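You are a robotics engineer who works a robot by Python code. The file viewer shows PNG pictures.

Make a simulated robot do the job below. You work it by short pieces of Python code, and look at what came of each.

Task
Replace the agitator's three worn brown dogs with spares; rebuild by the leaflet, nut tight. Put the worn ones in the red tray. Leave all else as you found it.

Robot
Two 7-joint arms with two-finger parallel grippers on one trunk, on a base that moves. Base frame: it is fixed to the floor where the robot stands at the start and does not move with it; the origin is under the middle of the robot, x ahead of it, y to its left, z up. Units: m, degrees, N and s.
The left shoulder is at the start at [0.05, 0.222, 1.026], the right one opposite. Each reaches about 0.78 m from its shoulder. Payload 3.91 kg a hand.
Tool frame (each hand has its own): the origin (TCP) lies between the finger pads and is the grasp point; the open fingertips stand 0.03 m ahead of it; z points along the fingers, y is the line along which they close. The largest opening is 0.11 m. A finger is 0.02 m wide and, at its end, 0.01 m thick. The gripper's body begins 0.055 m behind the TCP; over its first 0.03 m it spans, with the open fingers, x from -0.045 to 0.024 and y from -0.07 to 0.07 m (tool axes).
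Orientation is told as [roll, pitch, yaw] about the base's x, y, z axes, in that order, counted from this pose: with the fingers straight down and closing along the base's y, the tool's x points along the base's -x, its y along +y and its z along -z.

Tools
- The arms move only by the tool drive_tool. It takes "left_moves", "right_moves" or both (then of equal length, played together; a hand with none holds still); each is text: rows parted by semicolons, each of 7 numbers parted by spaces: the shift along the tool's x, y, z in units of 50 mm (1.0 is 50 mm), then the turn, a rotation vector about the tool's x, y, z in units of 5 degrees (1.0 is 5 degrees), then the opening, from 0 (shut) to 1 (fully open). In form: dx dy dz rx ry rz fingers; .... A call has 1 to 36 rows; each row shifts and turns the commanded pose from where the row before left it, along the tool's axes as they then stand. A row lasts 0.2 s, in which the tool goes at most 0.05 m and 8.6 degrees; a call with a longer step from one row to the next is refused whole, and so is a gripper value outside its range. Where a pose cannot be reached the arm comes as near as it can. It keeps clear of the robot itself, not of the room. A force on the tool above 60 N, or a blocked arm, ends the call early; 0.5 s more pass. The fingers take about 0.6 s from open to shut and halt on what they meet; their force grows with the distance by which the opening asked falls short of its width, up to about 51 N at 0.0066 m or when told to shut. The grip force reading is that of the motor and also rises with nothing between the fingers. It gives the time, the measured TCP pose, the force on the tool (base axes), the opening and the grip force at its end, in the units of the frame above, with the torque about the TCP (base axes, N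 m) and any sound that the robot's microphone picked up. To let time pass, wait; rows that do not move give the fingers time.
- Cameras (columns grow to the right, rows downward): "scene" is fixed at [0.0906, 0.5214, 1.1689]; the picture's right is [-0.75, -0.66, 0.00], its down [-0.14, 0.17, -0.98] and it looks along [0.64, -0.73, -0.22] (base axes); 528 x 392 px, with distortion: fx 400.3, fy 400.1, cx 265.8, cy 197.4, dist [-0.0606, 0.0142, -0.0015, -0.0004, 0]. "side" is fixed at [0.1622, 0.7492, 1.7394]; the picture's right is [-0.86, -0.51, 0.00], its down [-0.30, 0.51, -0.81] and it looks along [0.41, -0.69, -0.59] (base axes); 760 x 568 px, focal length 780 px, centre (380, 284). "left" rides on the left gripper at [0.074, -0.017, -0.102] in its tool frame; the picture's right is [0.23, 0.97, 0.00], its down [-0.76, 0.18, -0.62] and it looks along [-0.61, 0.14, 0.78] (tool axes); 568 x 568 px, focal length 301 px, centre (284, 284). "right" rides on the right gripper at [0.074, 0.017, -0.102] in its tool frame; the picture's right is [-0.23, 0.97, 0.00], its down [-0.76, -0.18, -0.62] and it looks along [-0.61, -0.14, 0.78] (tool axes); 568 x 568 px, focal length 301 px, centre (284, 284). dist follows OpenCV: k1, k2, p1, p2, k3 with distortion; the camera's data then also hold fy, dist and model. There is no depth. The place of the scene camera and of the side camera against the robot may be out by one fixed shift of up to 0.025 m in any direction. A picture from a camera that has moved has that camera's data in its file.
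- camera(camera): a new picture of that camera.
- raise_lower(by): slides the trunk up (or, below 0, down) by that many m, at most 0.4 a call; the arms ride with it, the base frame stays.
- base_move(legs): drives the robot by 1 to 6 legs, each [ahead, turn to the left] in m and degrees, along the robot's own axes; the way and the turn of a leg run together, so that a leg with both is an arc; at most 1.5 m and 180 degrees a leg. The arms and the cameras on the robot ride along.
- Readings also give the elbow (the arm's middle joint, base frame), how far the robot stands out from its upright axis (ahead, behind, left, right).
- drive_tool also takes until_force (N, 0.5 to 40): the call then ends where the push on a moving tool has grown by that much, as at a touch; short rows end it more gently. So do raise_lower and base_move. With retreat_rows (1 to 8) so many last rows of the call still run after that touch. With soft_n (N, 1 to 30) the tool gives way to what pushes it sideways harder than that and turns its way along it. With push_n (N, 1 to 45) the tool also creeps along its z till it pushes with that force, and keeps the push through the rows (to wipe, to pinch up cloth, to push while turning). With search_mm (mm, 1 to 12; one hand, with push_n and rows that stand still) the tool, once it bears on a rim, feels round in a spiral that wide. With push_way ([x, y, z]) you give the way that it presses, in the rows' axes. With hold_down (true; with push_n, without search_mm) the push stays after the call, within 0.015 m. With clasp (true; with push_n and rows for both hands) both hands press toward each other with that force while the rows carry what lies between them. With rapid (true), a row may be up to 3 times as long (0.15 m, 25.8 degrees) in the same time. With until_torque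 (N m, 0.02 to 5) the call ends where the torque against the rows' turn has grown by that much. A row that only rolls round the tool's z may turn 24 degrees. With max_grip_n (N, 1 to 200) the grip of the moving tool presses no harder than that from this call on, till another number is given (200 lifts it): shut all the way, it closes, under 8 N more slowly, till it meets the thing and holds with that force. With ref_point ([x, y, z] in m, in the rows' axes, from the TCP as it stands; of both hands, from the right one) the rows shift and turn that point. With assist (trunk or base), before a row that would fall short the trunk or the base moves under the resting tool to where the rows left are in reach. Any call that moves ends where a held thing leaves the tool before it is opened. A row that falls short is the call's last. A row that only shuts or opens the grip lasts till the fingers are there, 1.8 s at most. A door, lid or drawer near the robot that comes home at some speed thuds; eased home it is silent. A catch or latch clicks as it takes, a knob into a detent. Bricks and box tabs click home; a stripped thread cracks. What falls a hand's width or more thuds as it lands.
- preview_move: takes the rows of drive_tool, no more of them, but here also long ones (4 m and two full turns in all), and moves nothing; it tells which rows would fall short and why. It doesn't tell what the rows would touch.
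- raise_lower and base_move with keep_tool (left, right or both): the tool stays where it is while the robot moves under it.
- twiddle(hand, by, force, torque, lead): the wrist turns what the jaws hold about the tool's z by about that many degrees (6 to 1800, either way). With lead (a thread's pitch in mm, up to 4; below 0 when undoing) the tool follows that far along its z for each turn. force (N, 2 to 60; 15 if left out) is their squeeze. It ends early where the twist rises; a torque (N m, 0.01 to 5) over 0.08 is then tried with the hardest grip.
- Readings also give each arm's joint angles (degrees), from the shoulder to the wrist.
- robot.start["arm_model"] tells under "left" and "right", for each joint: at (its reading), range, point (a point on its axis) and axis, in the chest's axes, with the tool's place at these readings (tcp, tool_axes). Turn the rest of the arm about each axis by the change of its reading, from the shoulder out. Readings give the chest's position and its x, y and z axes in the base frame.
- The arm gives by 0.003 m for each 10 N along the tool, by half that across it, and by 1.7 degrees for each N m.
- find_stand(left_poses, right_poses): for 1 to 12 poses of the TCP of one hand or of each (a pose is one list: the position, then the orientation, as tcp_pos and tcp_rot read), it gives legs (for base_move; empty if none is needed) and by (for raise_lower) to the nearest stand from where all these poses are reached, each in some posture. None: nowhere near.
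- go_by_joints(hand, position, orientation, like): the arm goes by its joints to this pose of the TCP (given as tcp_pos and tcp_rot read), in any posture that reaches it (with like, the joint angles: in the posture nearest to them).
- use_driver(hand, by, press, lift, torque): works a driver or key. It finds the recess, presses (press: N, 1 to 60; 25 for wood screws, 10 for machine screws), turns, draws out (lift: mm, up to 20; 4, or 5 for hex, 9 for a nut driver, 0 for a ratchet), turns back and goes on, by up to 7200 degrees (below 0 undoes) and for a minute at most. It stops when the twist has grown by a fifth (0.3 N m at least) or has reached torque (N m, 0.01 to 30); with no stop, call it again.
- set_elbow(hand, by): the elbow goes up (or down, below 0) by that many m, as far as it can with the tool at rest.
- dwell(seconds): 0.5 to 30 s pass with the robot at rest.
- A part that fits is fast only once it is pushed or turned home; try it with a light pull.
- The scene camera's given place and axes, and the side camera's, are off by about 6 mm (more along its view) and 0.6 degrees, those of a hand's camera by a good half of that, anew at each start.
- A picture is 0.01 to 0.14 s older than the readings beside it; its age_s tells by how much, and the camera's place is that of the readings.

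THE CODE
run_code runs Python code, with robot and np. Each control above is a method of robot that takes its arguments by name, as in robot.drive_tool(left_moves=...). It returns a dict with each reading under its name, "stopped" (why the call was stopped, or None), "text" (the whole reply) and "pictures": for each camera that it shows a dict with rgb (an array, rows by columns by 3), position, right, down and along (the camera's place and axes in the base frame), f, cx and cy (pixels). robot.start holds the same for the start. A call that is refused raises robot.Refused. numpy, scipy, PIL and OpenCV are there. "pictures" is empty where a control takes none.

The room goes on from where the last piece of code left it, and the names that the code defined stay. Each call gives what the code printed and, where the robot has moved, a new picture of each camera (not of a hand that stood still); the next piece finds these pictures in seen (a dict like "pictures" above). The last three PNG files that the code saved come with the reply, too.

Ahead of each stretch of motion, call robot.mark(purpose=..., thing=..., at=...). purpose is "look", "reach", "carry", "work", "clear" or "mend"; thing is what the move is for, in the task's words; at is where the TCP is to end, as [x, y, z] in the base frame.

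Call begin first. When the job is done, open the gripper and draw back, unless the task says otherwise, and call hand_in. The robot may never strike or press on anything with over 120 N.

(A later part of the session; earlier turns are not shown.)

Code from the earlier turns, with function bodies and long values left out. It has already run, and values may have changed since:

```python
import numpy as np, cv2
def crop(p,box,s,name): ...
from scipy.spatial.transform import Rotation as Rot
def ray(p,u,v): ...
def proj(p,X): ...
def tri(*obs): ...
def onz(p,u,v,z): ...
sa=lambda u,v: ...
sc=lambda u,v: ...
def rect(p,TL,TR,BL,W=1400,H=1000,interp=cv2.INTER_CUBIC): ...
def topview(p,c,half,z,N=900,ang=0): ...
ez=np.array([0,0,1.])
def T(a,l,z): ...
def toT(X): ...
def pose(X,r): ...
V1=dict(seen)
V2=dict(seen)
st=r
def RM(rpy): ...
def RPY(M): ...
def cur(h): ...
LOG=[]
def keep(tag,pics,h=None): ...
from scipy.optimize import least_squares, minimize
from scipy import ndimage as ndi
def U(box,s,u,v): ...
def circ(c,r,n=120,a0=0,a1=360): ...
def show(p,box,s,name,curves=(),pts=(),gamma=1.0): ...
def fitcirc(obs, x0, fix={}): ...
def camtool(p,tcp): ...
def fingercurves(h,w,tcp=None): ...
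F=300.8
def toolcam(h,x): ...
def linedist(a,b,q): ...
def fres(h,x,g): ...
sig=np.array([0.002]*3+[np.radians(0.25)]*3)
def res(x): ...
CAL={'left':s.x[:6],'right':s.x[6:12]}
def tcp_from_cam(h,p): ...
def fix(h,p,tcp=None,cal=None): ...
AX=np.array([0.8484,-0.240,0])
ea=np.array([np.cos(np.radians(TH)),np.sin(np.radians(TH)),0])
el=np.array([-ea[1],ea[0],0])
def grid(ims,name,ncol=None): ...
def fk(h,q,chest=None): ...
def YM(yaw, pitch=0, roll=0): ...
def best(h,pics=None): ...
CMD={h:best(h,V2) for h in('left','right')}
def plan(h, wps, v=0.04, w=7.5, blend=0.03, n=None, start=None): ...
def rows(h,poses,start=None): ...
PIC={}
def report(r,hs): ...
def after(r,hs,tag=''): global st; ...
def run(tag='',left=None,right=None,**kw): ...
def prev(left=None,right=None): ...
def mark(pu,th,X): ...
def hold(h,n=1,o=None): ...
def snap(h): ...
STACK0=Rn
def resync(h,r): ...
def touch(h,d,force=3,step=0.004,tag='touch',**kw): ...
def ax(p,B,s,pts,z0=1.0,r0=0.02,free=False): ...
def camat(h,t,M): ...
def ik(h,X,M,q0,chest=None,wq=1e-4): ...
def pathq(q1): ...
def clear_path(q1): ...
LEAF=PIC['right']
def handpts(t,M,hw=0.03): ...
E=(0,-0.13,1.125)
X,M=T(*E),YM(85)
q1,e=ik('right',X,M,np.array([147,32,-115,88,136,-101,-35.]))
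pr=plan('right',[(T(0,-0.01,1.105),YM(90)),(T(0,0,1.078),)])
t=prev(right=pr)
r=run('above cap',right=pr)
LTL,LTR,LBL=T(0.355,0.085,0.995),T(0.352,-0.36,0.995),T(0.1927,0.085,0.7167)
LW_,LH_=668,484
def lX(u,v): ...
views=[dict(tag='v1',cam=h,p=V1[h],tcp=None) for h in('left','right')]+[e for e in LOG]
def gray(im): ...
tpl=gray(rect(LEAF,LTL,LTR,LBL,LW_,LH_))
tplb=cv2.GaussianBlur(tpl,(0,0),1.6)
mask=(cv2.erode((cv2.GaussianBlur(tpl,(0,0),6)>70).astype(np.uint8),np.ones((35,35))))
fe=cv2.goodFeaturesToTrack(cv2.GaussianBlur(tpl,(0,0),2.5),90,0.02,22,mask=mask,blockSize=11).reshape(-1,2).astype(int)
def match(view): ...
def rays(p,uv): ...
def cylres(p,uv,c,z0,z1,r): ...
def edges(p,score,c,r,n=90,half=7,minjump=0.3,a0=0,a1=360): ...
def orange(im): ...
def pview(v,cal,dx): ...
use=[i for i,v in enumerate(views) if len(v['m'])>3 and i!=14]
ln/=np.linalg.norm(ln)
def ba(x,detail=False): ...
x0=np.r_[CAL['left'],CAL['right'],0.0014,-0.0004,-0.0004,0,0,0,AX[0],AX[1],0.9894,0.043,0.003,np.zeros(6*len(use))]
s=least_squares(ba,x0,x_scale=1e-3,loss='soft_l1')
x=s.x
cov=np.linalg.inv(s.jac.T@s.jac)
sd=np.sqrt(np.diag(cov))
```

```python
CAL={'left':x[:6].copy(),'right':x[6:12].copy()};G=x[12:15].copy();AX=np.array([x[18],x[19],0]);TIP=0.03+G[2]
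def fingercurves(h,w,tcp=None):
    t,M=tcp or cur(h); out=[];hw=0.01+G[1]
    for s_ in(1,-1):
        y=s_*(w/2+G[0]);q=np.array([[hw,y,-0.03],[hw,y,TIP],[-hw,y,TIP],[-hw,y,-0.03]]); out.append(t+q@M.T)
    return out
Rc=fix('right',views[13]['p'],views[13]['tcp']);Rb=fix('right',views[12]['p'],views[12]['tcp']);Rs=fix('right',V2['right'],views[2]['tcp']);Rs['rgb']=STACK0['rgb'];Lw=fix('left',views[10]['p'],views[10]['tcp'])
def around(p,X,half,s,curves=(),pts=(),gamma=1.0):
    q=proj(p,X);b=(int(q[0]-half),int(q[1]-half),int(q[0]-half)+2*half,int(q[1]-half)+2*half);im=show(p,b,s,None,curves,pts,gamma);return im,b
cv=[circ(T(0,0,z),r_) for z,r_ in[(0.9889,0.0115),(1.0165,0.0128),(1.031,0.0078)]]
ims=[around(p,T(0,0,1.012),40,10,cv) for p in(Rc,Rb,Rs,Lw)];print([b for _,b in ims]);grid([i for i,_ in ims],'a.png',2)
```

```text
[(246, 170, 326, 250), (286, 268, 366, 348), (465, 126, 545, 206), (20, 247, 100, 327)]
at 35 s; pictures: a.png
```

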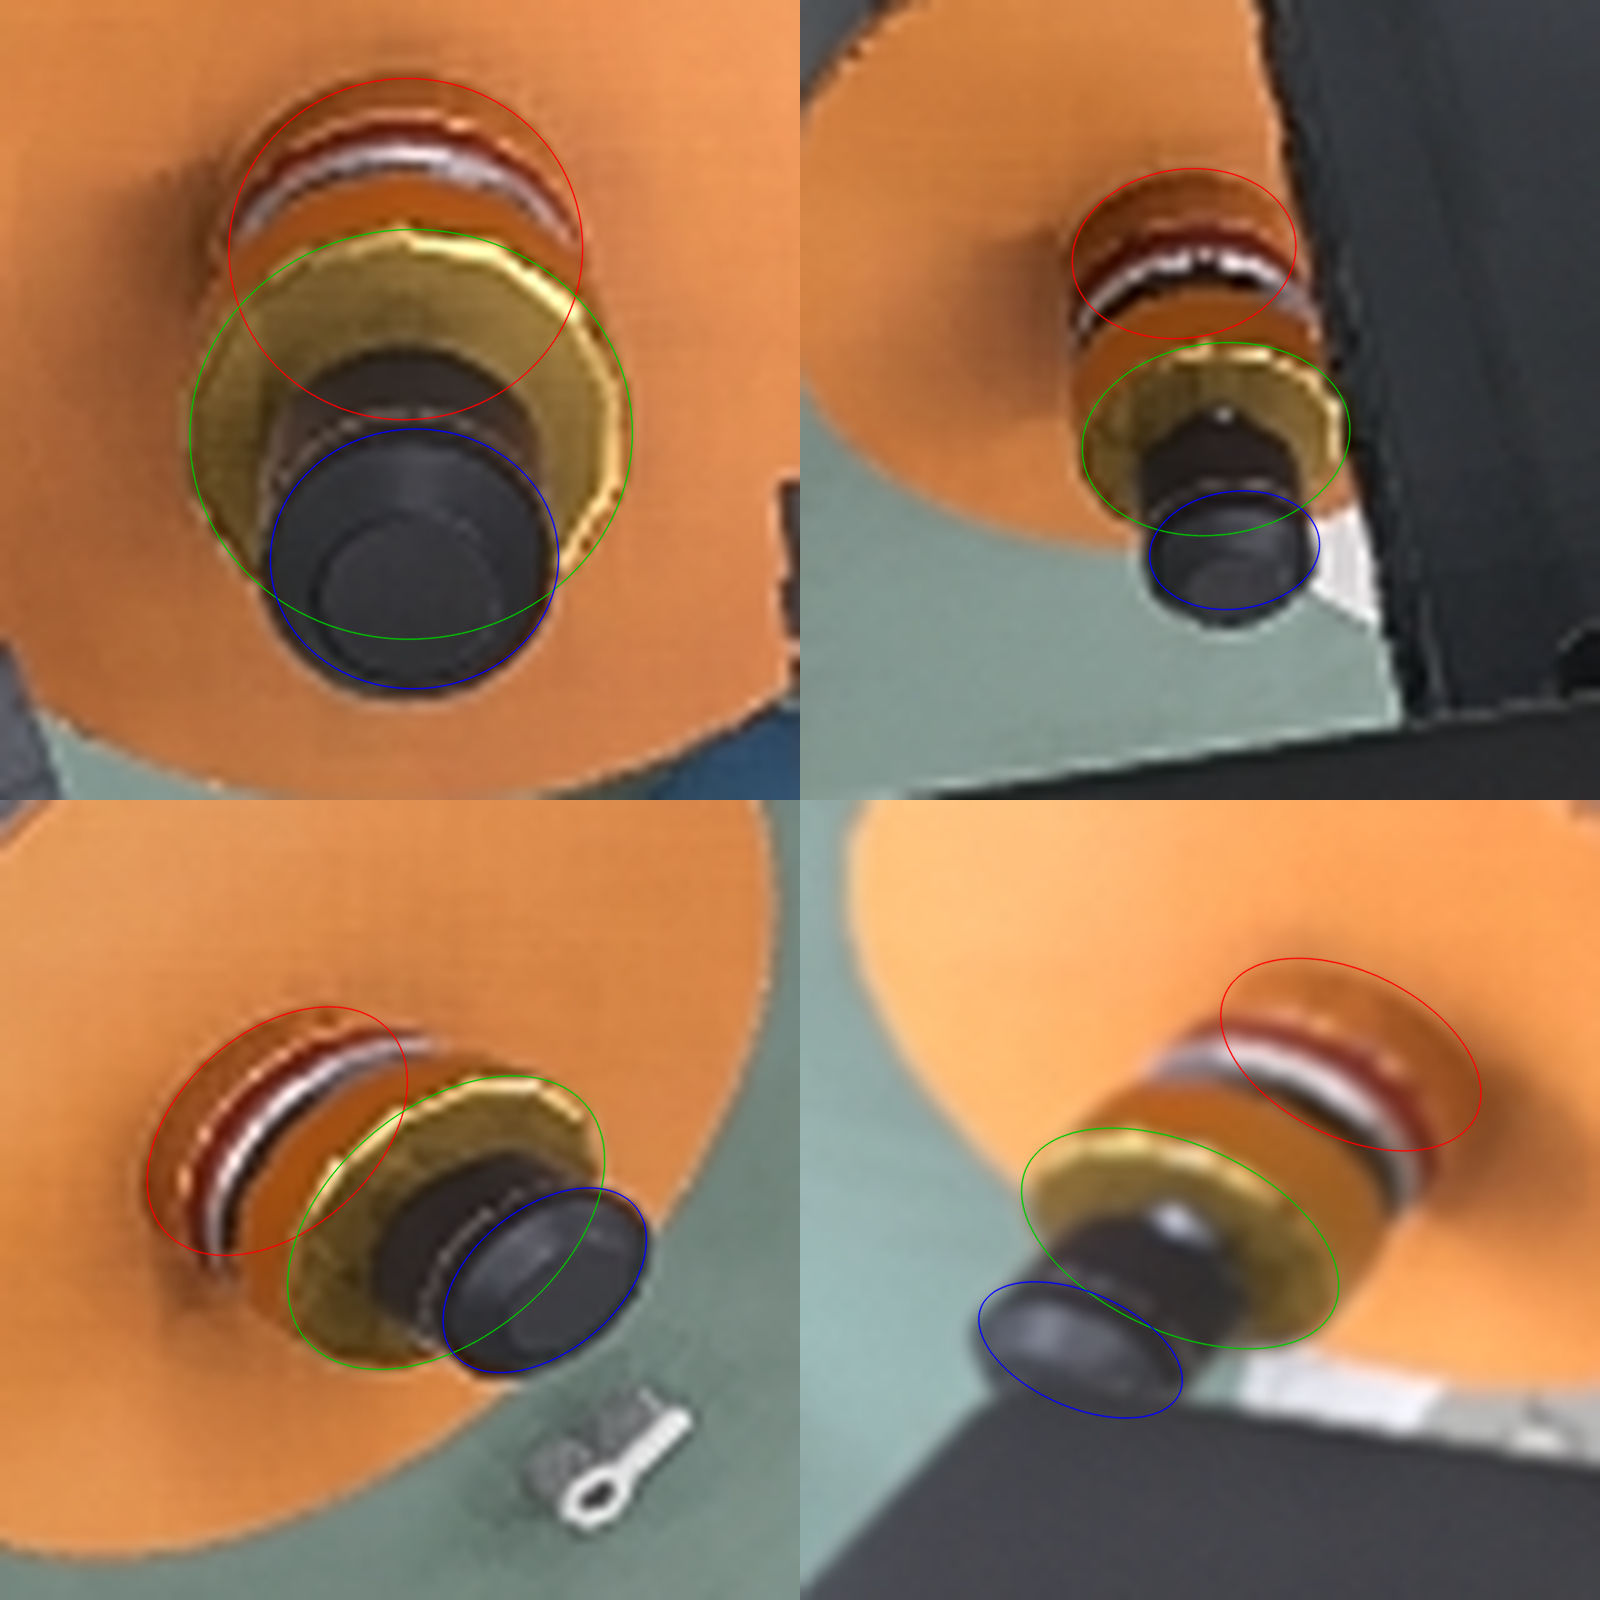

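```python
def unroll(p,c,r,z0,z1,span=60,ppm=20):
    a=np.arctan2(p['position'][1]-c[1],p['position'][0]-c[0])+np.radians(np.linspace(-span,span,200))
    z=np.linspace(z1,z0,int((z1-z0)*1000*ppm)+1);A,Z=np.meshgrid(a,z)
    X=np.stack([c[0]+r*np.cos(A),c[1]+r*np.sin(A),Z],-1);q=proj(p,X.reshape(-1,3)).reshape(*A.shape,2).astype(np.float32)
    im=cv2.remap(p['rgb'],q[...,0],q[...,1],cv2.INTER_CUBIC)
    for k in range(int(np.ceil(z0*1000)),int(z1*1000)+1):
        y=int((z1*1000-k)*ppm);cv2.line(im,(0,y),(12 if k%2 else 22,y),(0,255,0),1)
        if k%2==0: cv2.putText(im,str(k),(24,y+4),0,0.4,(0,255,0),1)
    return im
grid([unroll(p,AX,r_,0.986,1.02) for p in(Rs,Lw,Rb) for r_ in(0.011,0.0128)],'a.png')
```

```text
at 35 s; pictures: a.png
```

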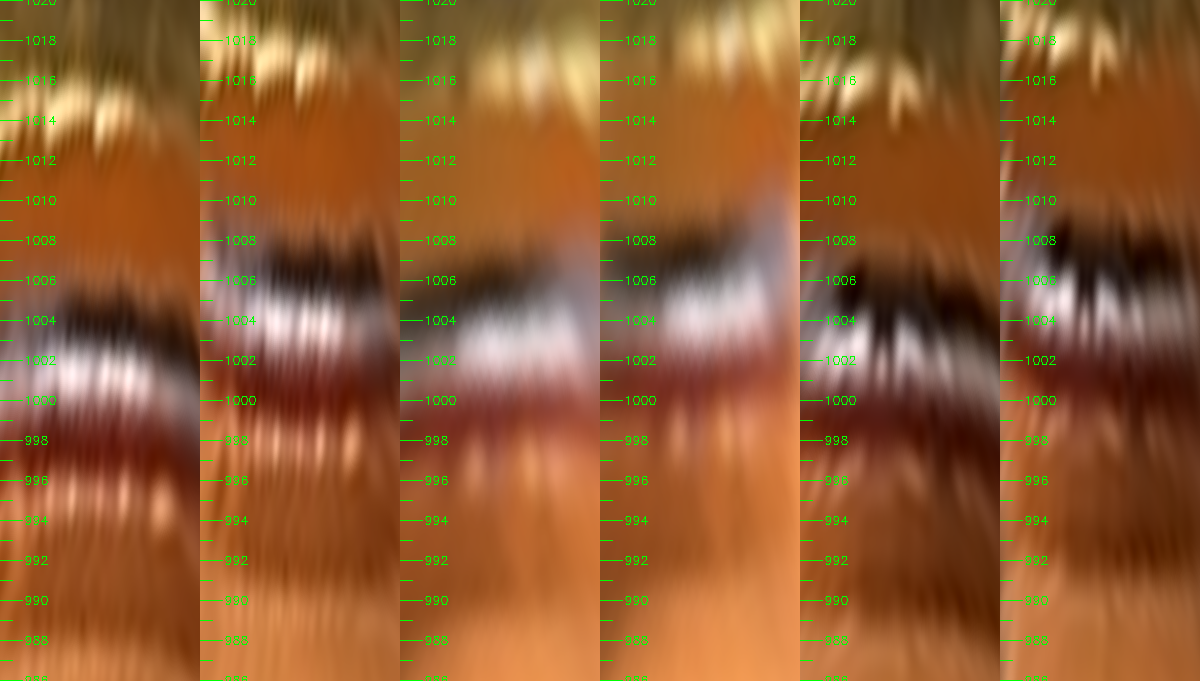

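```python
BR=np.array([0.0008,0,0])@np.array([ea,el,ez])  # right hand lands this far off its command
ps=plan('right',[(T(0,0,1.0495)-BR,YM(90),0.27)],v=0.02); ps+=[(ps[-1][0],ps[-1][1],0.0)]
r=run('grip cap',right=ps,max_grip_n=30)
CAPGRIP=(CMD['right'],PIC['right'])
mark('work','black cap',T(0,0,1.075))
r=touch('right',(0,0,0.024),18,0.004,tag='pull cap')
grid([around(CAPGRIP[1],T(0,0,1.02),50,8)[0],around(PIC['right'],T(0,0,1.03),50,8)[0],around(snap('left'),T(0,0,1.02),50,8)[0]],'a.png')
```

```text
right T [-3.0000e-04 -0.0000e+00  1.0489e+00] rpy [ 0.1 -0.2 89.8] err mm [ 0.5 -0.  -0.6] deg [ 0.16  0.19 -0.16] w 0.0147 g 29.9 F [3.3, 1.2, 0.5] M [0.0, -0.06, 0.03] q [136.0, 16.2, -108.4, 89.1, 133.9, -88.8, -24.5]
t 36.8 chest z 1.026 stopped: None ["right joints allow a turn about the tool's z of: [220.0, -160.0]"]
right T [-1.6000e-03  1.0000e-04  1.0727e+00] rpy [ 0.2 -0.1 89.9] err mm [-0.8  0.1 -0.8] deg [ 0.05  0.18 -0.09] w 0.0146 g 29.7 F [-1.1, 0.1, -0.2] M [0.01, 0.0, 0.0] q [137.0, 15.4, -106.6, 85.5, 135.0, -92.6, -25.4]
t 38.4 chest z 1.026 stopped: None ["right joints allow a turn about the tool's z of: [220.0, -160.0]", 'heard: pop']
at 38 s; pictures: scene, right, side
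```

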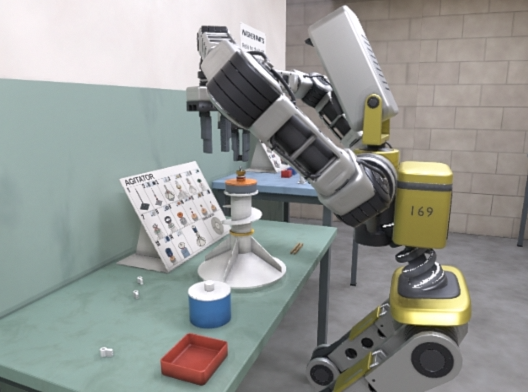

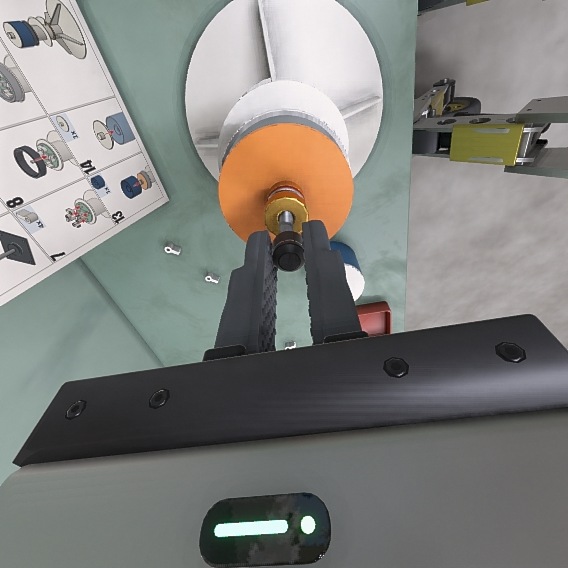

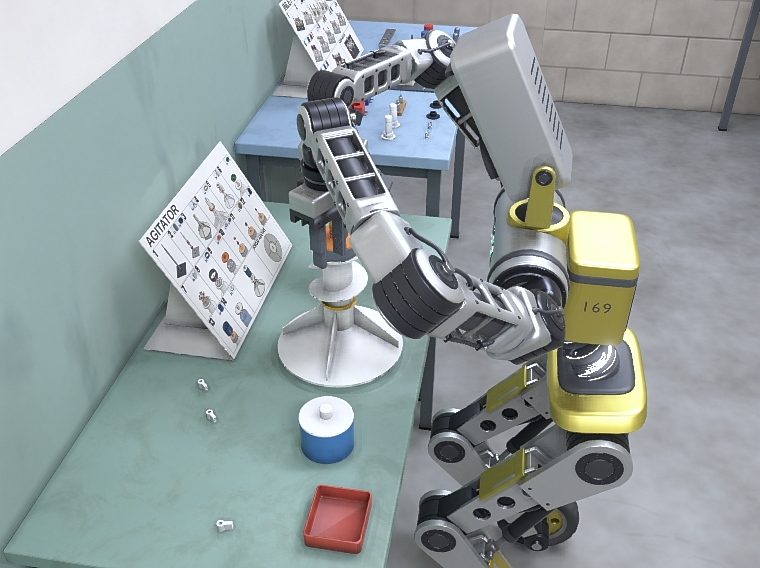

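```python
kk=use.index(11);refc=pview(views[11],CAL['right'],x[23+6*kk:29+6*kk]);pl_=x[15:18]
n_=ln+pl_[0]*el+pl_[1]*np.cross(ln,el);n_/=np.linalg.norm(n_);p0_=lX(330,240)+pl_[2]*ln
keys=list(views[11]['m']);d_=rays(refc,np.array([views[11]['m'][k] for k in keys]))
LEAFX=dict(zip(keys,refc['position']+d_*(((p0_-refc['position'])@n_)/(d_@n_))[:,None]))
DISC=(0.9889,0.0428,0.0032)
def localize(e,disc=True,verbose=True):
    v=dict(e);v['t0']=fix(v['cam'],v['p'],v['tcp'])['tcp'];m=match(v);ks=[k for k in m if k in LEAFX];h=v['cam']
    de=edges(fix(h,v['p'],v['tcp']),orange(v['p']['rgb']),T(0,0,0.988),0.043,minjump=0.6) if disc else []
    def f(dx):
        c=pview(v,CAL[h],dx);o=[dx/np.array([0.0005]*3+[np.radians(0.07)]*3)]
        if len(ks)>1: o.append((proj(c,np.array([LEAFX[k] for k in ks]))-np.array([m[k] for k in ks])).ravel()/0.15)
        if len(de): o.append(cylres(c,de,AX,DISC[0]-DISC[2],DISC[0],DISC[1])/0.00015)
        return np.concatenate(o)
    s=least_squares(f,np.zeros(6),x_scale=1e-3,loss='cauchy');c=pview(v,CAL[h],s.x);c['rgb']=v['p']['rgb']
    t,M=v['t0'];t=t+s.x[:3];M=Rot.from_rotvec(s.x[3:]).as_matrix()@M;c['tcp']=(t,M)
    if verbose: print(v['tag'],len(ks),len(de),'read',toT(v['t0'][0])*1e3,'seen',toT(t)*1e3,'tip',toT(t+M[:,2]*TIP)*1e3,'cmd',toT(v['cmd'][0])*1e3 if 'cmd' in v else '')
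    return c
cs=[localize(e) for e in LOG[-3:]]
grid([around(cs[1],T(0,0,1.02),50,8)[0],around(cs[2],T(0,0,1.03),50,8)[0],around(snap('left'),T(0,0,1.02),30,13)[0]],'b.png')
```

```text
above cap 26 85 read [-3.0000e-01  6.0000e-01  1.0775e+03] seen [-6.0000e-01  9.0000e-01  1.0773e+03] tip [-7.0000e-01  9.0000e-01  1.0484e+03] cmd [-1.100e+00  5.000e-01  1.078e+03]
grip cap 22 67 read [-3.0000e-01 -0.0000e+00  1.0489e+03] seen [1.0000e-01 0.0000e+00 1.0487e+03] tip [0.0000e+00 1.0000e-01 1.0197e+03] cmd [-8.0000e-01 -0.0000e+00  1.0495e+03]
pull cap 26 67 read [-1.6000e+00  1.0000e-01  1.0727e+03] seen [-1.0000e+00  4.0000e-01  1.0728e+03] tip [-1.0000e+00  5.0000e-01  1.0439e+03] cmd [-8.0000e-01 -0.0000e+00  1.0735e+03]
at 38 s; pictures: none, as the robot has not moved
```

View /workdir/runs/start0/b.png

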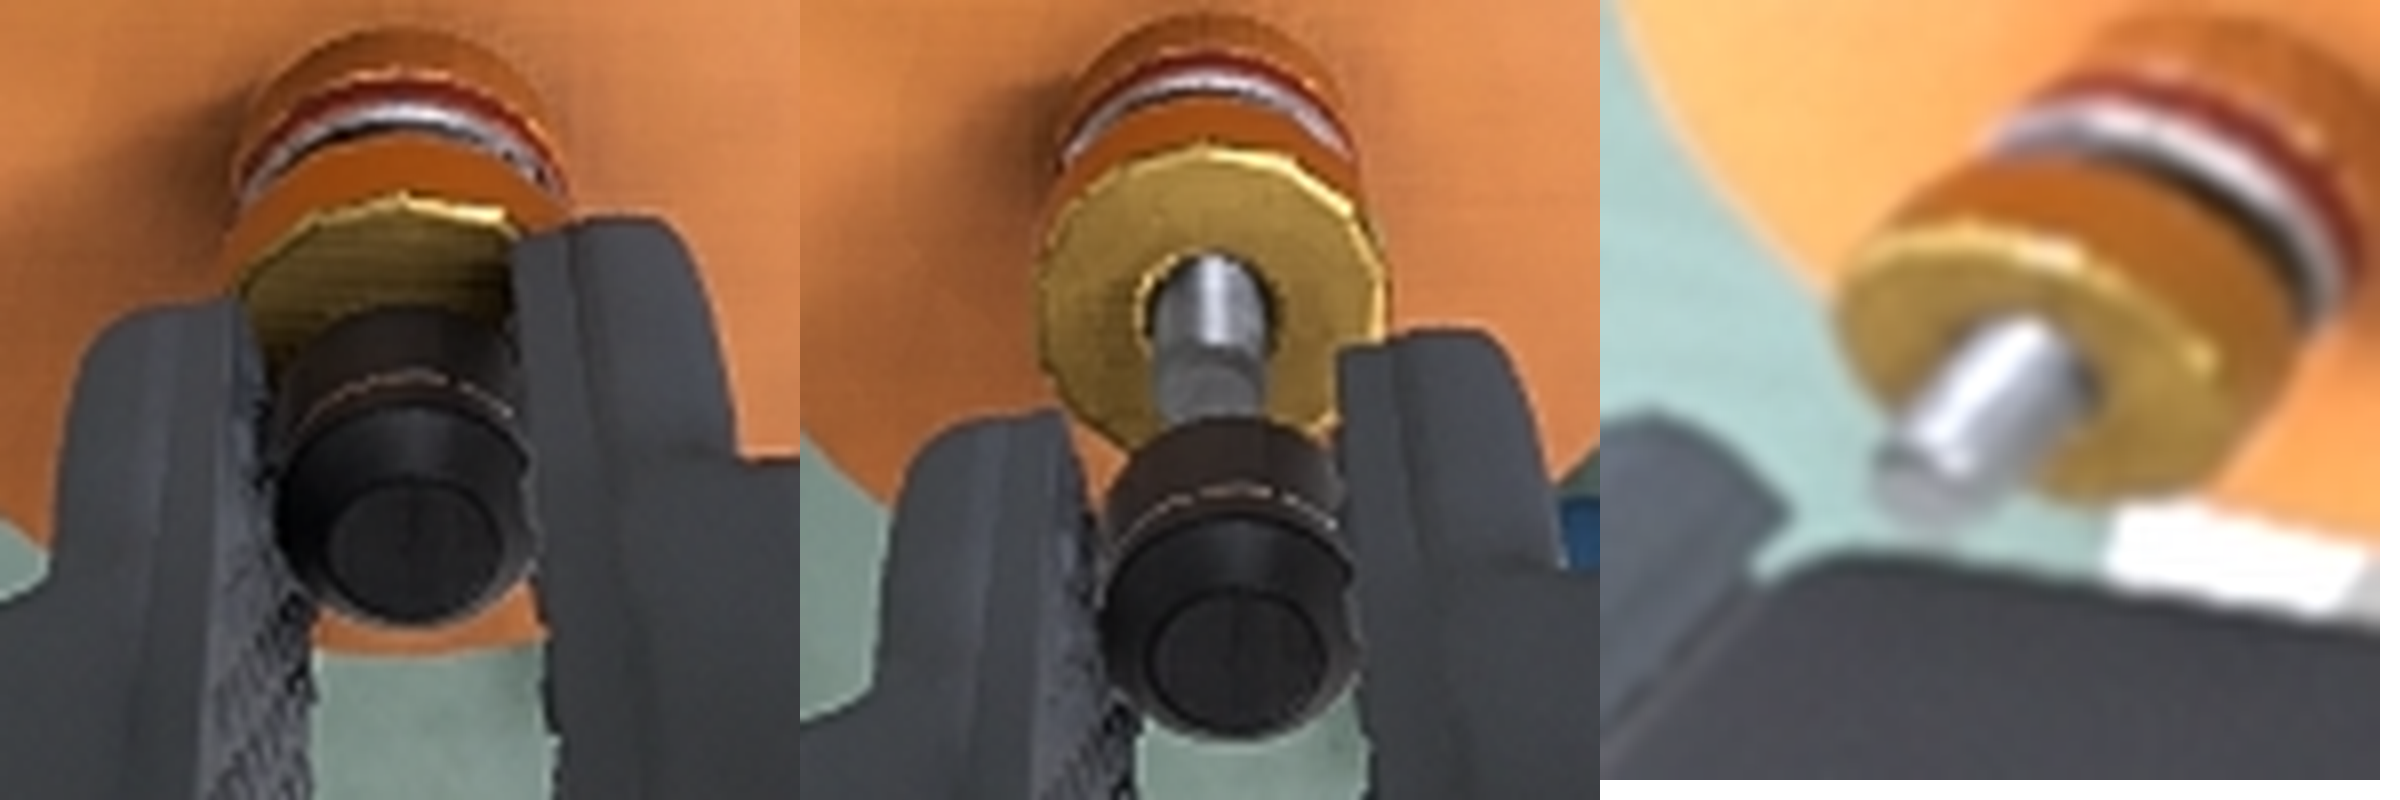

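```python
np.set_printoptions(suppress=True,precision=4)
BR=np.array([0.0001,0.0004,0])@np.array([ea,el,ez])
CAPPOS=(0.0,-0.21)
mark('carry','black cap',T(*CAPPOS,0.75))
ps=plan('right',[(T(0,-0.11,1.078),),(T(*CAPPOS,0.95),),(T(*CAPPOS,0.758),)])
t=prev(right=ps); assert t.startswith('every row')
r=run('cap over table',right=ps)
r=touch('right',(0,0,-0.014),2.5,0.002,tag='cap down')
CAPSET=CMD['right']
grid([around(PIC['right'],CMD['right'][0]-0.025*ez,50,8)[0]],'a.png')
```

```text
every row is in reach
right T [ 0.0004 -0.2104  0.7566] rpy [ 0.2 -0.1 89.8] err mm [ 0.4 -0.4 -1.4] deg [ 0.06  0.22 -0.18] w 0.0146 g 30.0 F [-0.1, -0.5, -0.3] M [0.03, -0.01, 0.0] q [104.8, 54.1, -124.5, 114.3, 89.1, -66.0, -32.0]
t 41.6 chest z 1.0276 stopped: None ["right joints allow a turn about the tool's z of: [200.0, -140.0]"]
right T [ 0.0005 -0.2105  0.7493] rpy [ 0.2 -0.1 89.9] err mm [ 0.5 -0.5  5.3] deg [ 0.07  0.22 -0.15] w 0.0146 g 30.1 F [-0.5, -0.4, 0.4] M [0.0, -0.01, -0.03] q [103.7, 53.8, -124.7, 113.9, 88.2, -65.2, -31.6]
t 43.4 chest z 1.0276 stopped: stopped in row 6 (right hand): the force on the tool changed by as much as was asked; the commanded pose now lies on the row's line, as far along as the tool got ["right joints allow a turn about the tool's z of: [200.0, -140.0]", "stopped in row 6 (right hand): the force on the tool changed by as much as was asked; the commanded pose now lies on the row's line, as far along as the tool got"]
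at 43 s; pictures: scene, right, side, a.png
```

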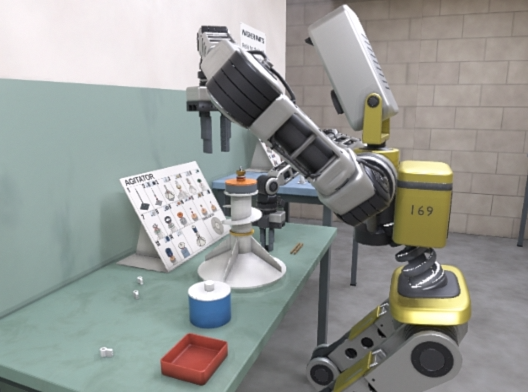

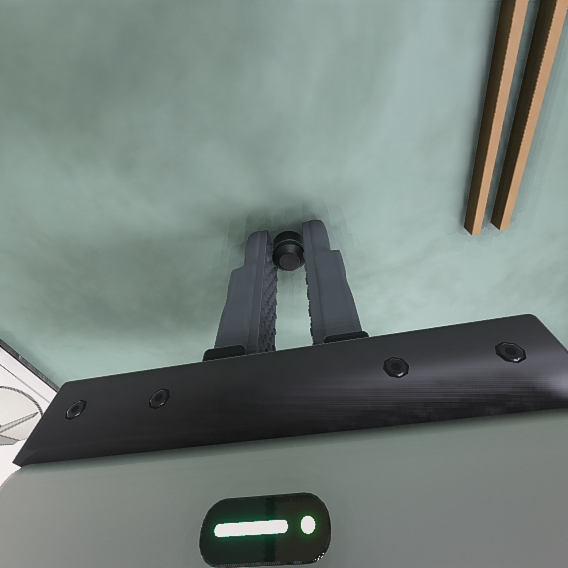

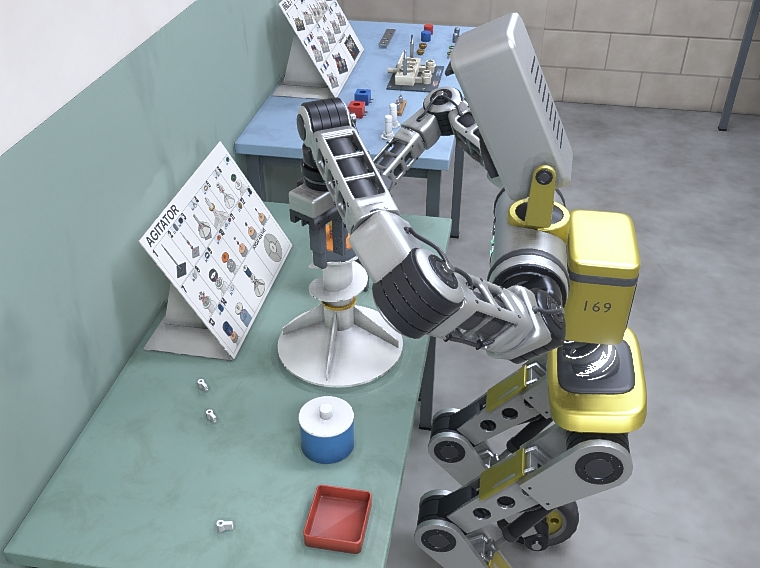

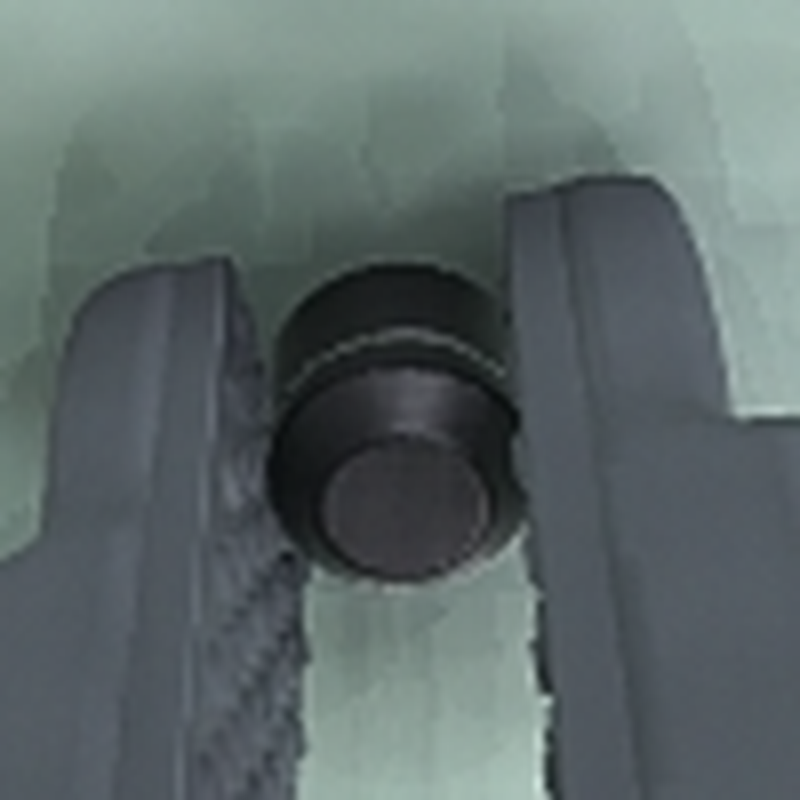

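```python
mark('clear','black cap',T(*CAPPOS,0.80))
r=run('release cap',right=hold('right',1,0.3))
mark('reach','nut',T(0,0,1.036))
ps=plan('right',[(T(*CAPPOS,0.95),),(T(0,-0.11,1.085),None,0.34),(T(0,0,1.085)-BR,),(T(0,0,1.0365)-BR,)],blend=0.02)
t=prev(right=ps); assert t.startswith('every row')
r=run('at nut',right=ps,max_grip_n=200)
c=localize(LOG[-1])
grid([around(c,T(0,0,1.015),70,6,fingercurves('right',st['right_gripper_width'],c['tcp']))[0],around(snap('left'),T(0,0,1.015),35,12)[0]],'a.png')
```

```text
right T [ 0.0004 -0.2104  0.7493] rpy [ 0.2 -0.1 89.9] err mm [ 0.4 -0.4 -0. ] deg [ 0.07  0.21 -0.15] w 0.0331 g 0.0 F [-0.9, -0.4, -0.4] M [-0.01, 0.0, 0.0] q [103.7, 53.8, -124.7, 113.9, 88.2, -65.2, -31.6]
t 43.9 chest z 1.0276 stopped: None ["right joints allow a turn about the tool's z of: [200.0, -140.0]"]
every row is in reach
right T [ 0.0002 -0.0004  1.0374] rpy [-0.  -0.2 89.8] err mm [ 0.3 -0.   0.9] deg [ 0.17  0.04 -0.23] w 0.0369 g 0.0 F [-0.2, -0.5, 0.0] M [0.0, 0.01, -0.02] q [129.7, 17.9, -102.1, 90.8, 127.6, -91.0, -20.4]
t 47.3 chest z 1.0272 stopped: None ["right joints allow a turn about the tool's z of: [220.0, -160.0]"]
at nut 21 72 read [   0.2   -0.4 1037.4] seen [   1.    -0.5 1037. ] tip [   1.    -0.4 1008.1] cmd [  -0.1   -0.4 1036.5]
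at 47 s; pictures: scene, right, side, a.png
```

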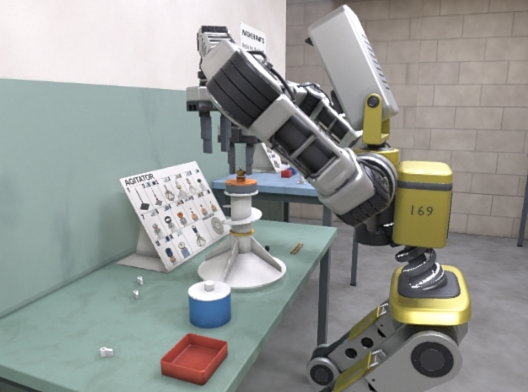

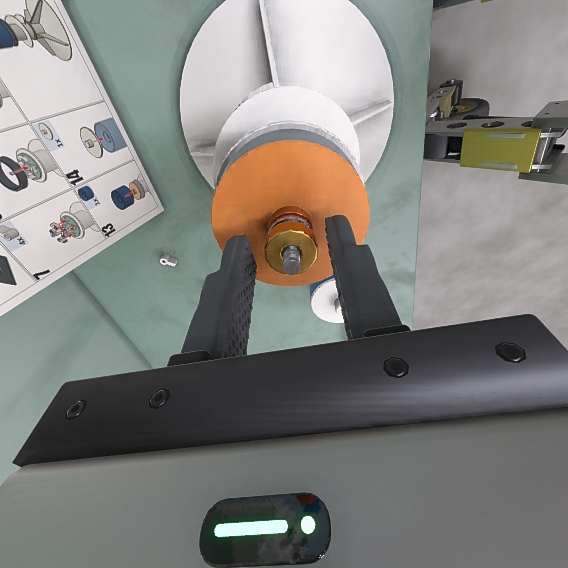

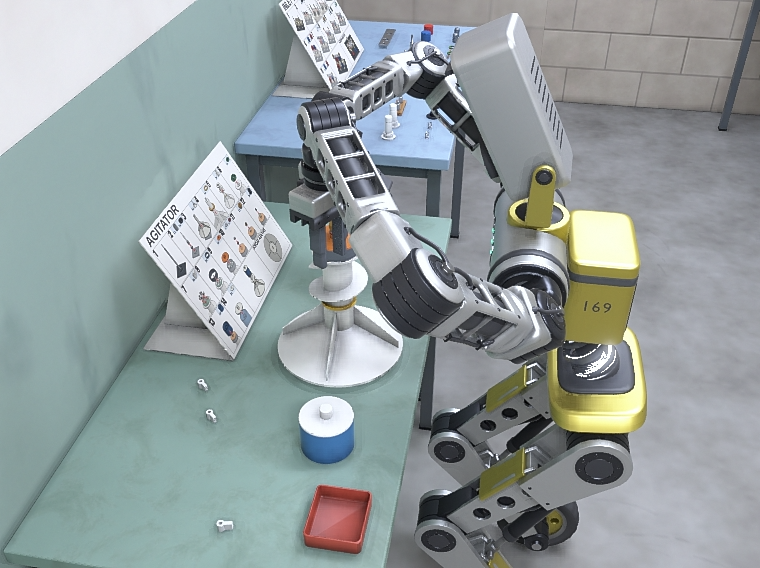

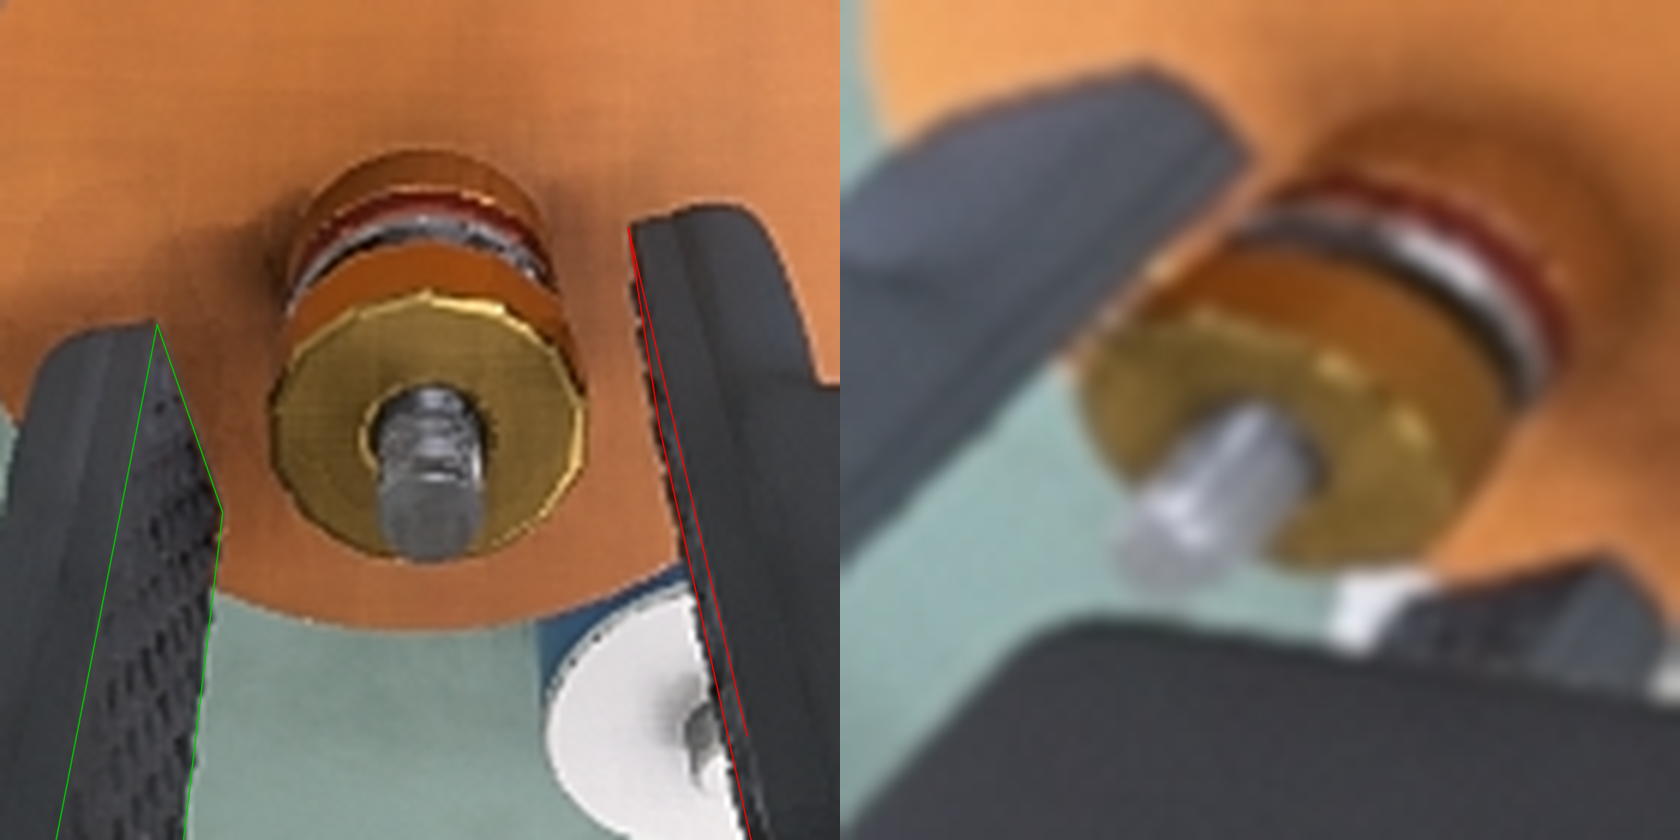

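```python
def dT(a,l,z): return a*ea+l*el+z*ez
p,M=CMD['right']
r=run('centre on nut',right=[(p+dT(-0.0009,0.0004,-0.0015),M,0.28)])
NUT0=localize(LOG[-1])
mark('work','nut',T(0,0,1.037))
r=robot.twiddle(hand='right',by=-360,force=20,torque=1.2,lead=-1.25)
after(r,['right'],'twiddle1')
c=localize(LOG[-1])
grid([around(c,T(0,0,1.015),70,6)[0],around(snap('left'),T(0,0,1.015),35,12)[0]],'a.png')
```

```text
right T [-0.0003 -0.0009  1.0353] rpy [ 0.  -0.2 89.8] err mm [ 0.7 -0.9  0.3] deg [ 0.16  0.08 -0.2 ] w 0.0308 g 0.0 F [0.2, -0.1, 0.2] M [0.01, -0.01, -0.02] q [129.6, 18.0, -102.1, 91.3, 127.4, -90.8, -20.1]
t 48.0 chest z 1.0272 stopped: None ["right joints allow a turn about the tool's z of: [220.0, -160.0]"]
centre on nut 20 72 read [  -0.3   -0.9 1035.3] seen [  -0.1   -0.4 1035.4] tip [  -0.    -0.3 1006.5] cmd [  -1.    0. 1035.]
right T [-0.0009 -0.0004  1.0364] rpy [-0.  -0.1 89.9] err mm [ 0.1 -0.4  1.4] deg [ 0.12  0.03 -0.14] w 0.0387 g 0.1 F [0.2, 0.1, -0.1] M [-0.02, 0.03, 0.02] q [109.6, 17.3, -75.5, 90.6, 110.0, -109.1, -10.5]
t 80.2 chest z 1.0248 stopped: None ['fingers rolled: -360.0', 'strokes: 4']
twiddle1 21 71 read [  -0.9   -0.4 1036.4] seen [   0.     0.1 1036.8] tip [   0.1    0.1 1007.8] cmd [  -1.    0. 1035.]
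at 80 s; pictures: scene, side, a.png
```

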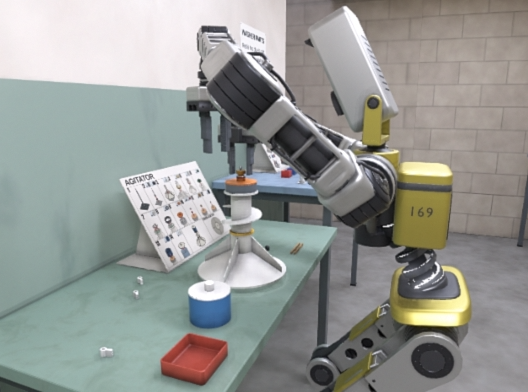

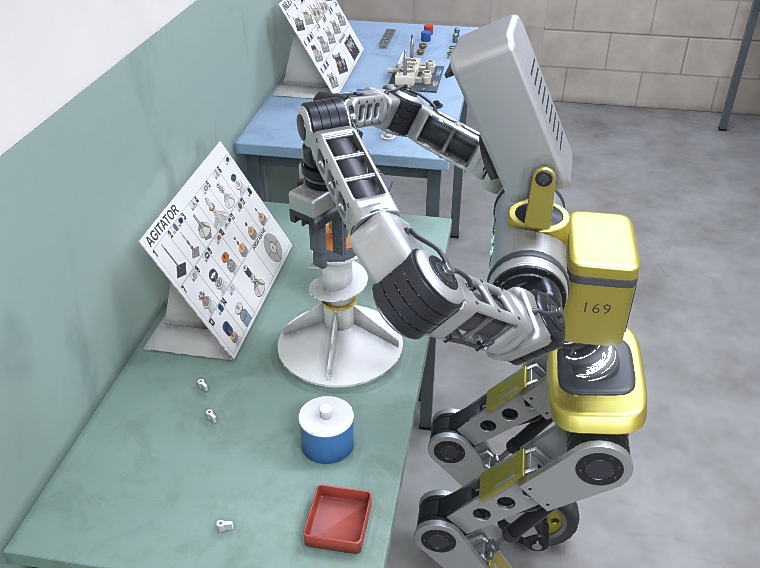

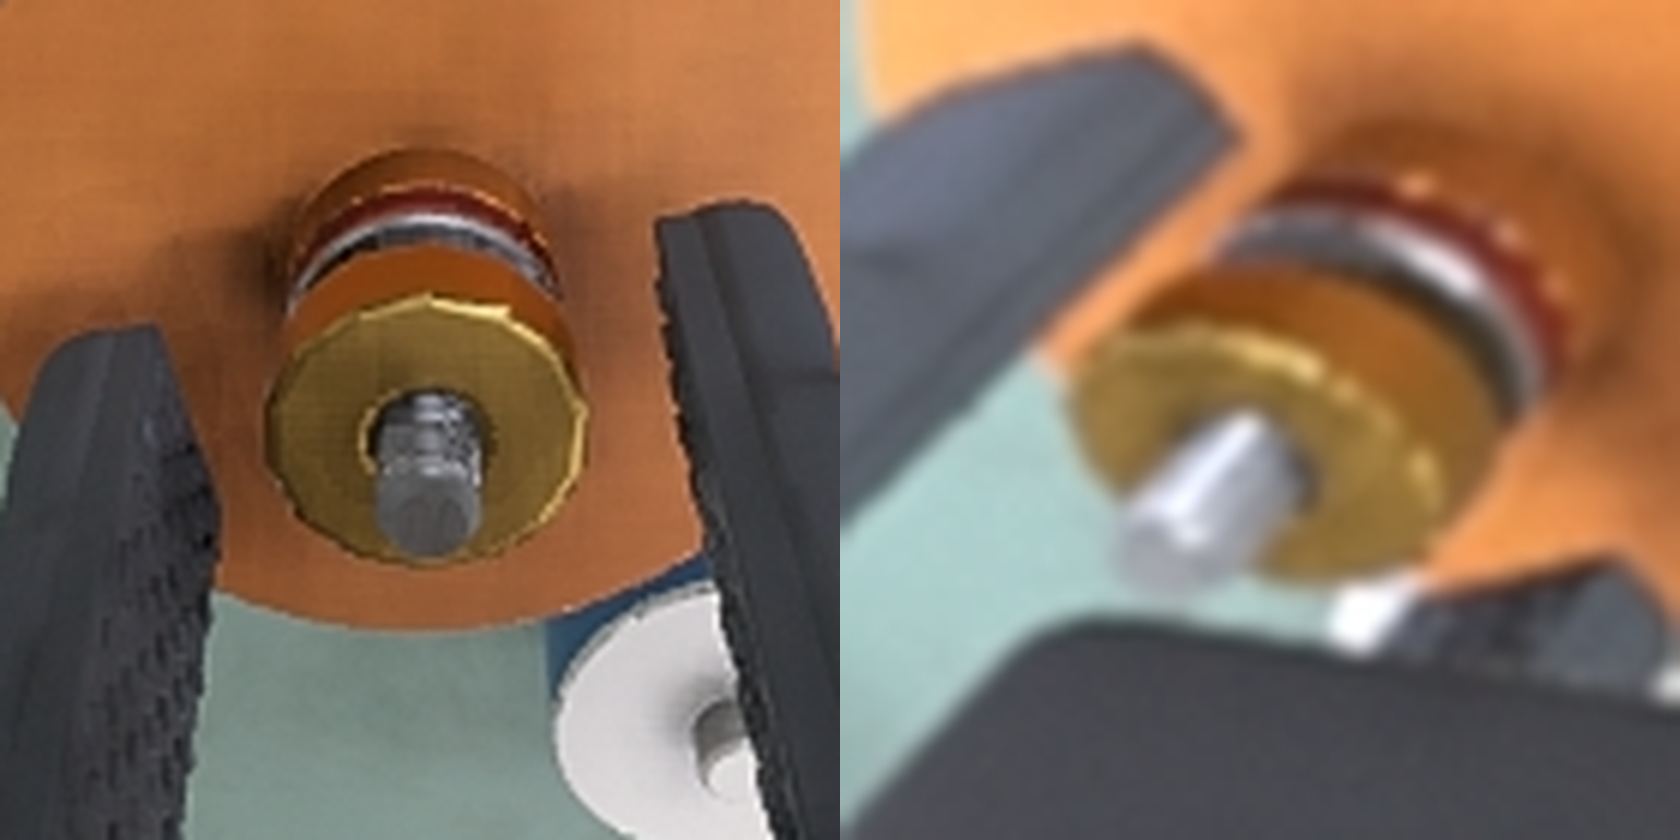

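```python
CMD['right']=(CMD['right'][0]+0.00125*ez,CMD['right'][1])
def yellow(im): im=im.astype(float);return (im[...,1]-im[...,2])/60
def topfit(p,score,z0,r0,c=None,fixxy=True,**kw):
    c=AX if c is None else c
    e=edges(p,score,[c[0],c[1],z0],r0,**kw)
    return len(e),fitcirc([(p,e)],[c[0],c[1],z0,r0],{0:c[0],1:c[1]} if fixxy else {2:z0})
L_now=PIC['left']
grid([unroll(p,AX,0.0128,0.995,1.025) for p in(NUT0,c,Lw,L_now)]+[unroll(p,AX,0.004,1.01,1.04,span=90) for p in(c,L_now)],'a.png')
```

```text
at 80 s; pictures: a.png
```

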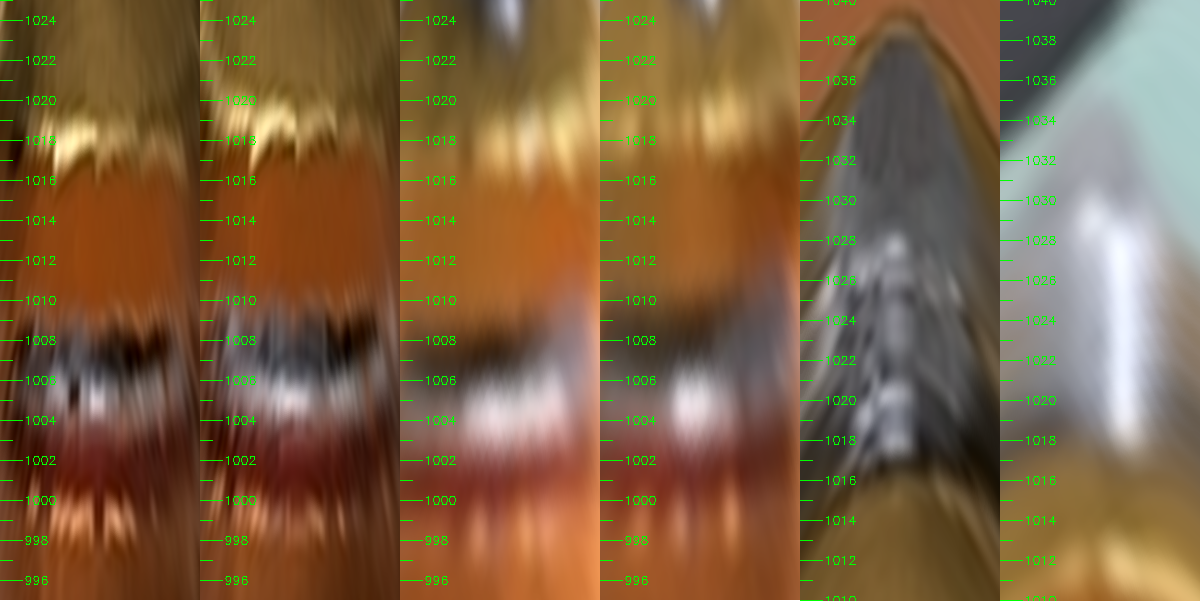

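```python
mark('work','nut',T(0,0,1.043))
r=robot.twiddle(hand='right',by=-1440,force=20,lead=-1.25)
after(r,['right'],'twiddle2')
c=localize(LOG[-1])
grid([around(c,T(0,0,1.015),70,6)[0],around(snap('left'),T(0,0,1.015),35,12)[0]],'a.png')
grid([unroll(p,AX,0.0128,0.995,1.035) for p in(NUT0,c,Lw,PIC['left'])],'b.png')
```

```text
right T [-0.0004 -0.0002  1.0407] rpy [  -0.5   -0.2 -130.5] err mm [ 0.6 -0.2  4.5] deg [  0.6    0.31 139.52] w 0.0387 g 0.0 F [0.0, 0.1, 0.2] M [-0.02, 0.0, 0.0] q [103.9, 15.0, -67.2, 89.5, 105.2, -115.8, -148.4]
t 148.8 chest z 1.0233 stopped: None ['fingers rolled: -1040.0', 'strokes: 7']
twiddle2 3 64 read [  -0.4   -0.2 1040.7] seen [   0.1   -0.1 1039.7] tip [  -0.1   -0.  1010.7] cmd [  -1.     0.  1036.2]
at 149 s; pictures: scene, right, side, a.png, b.png
```

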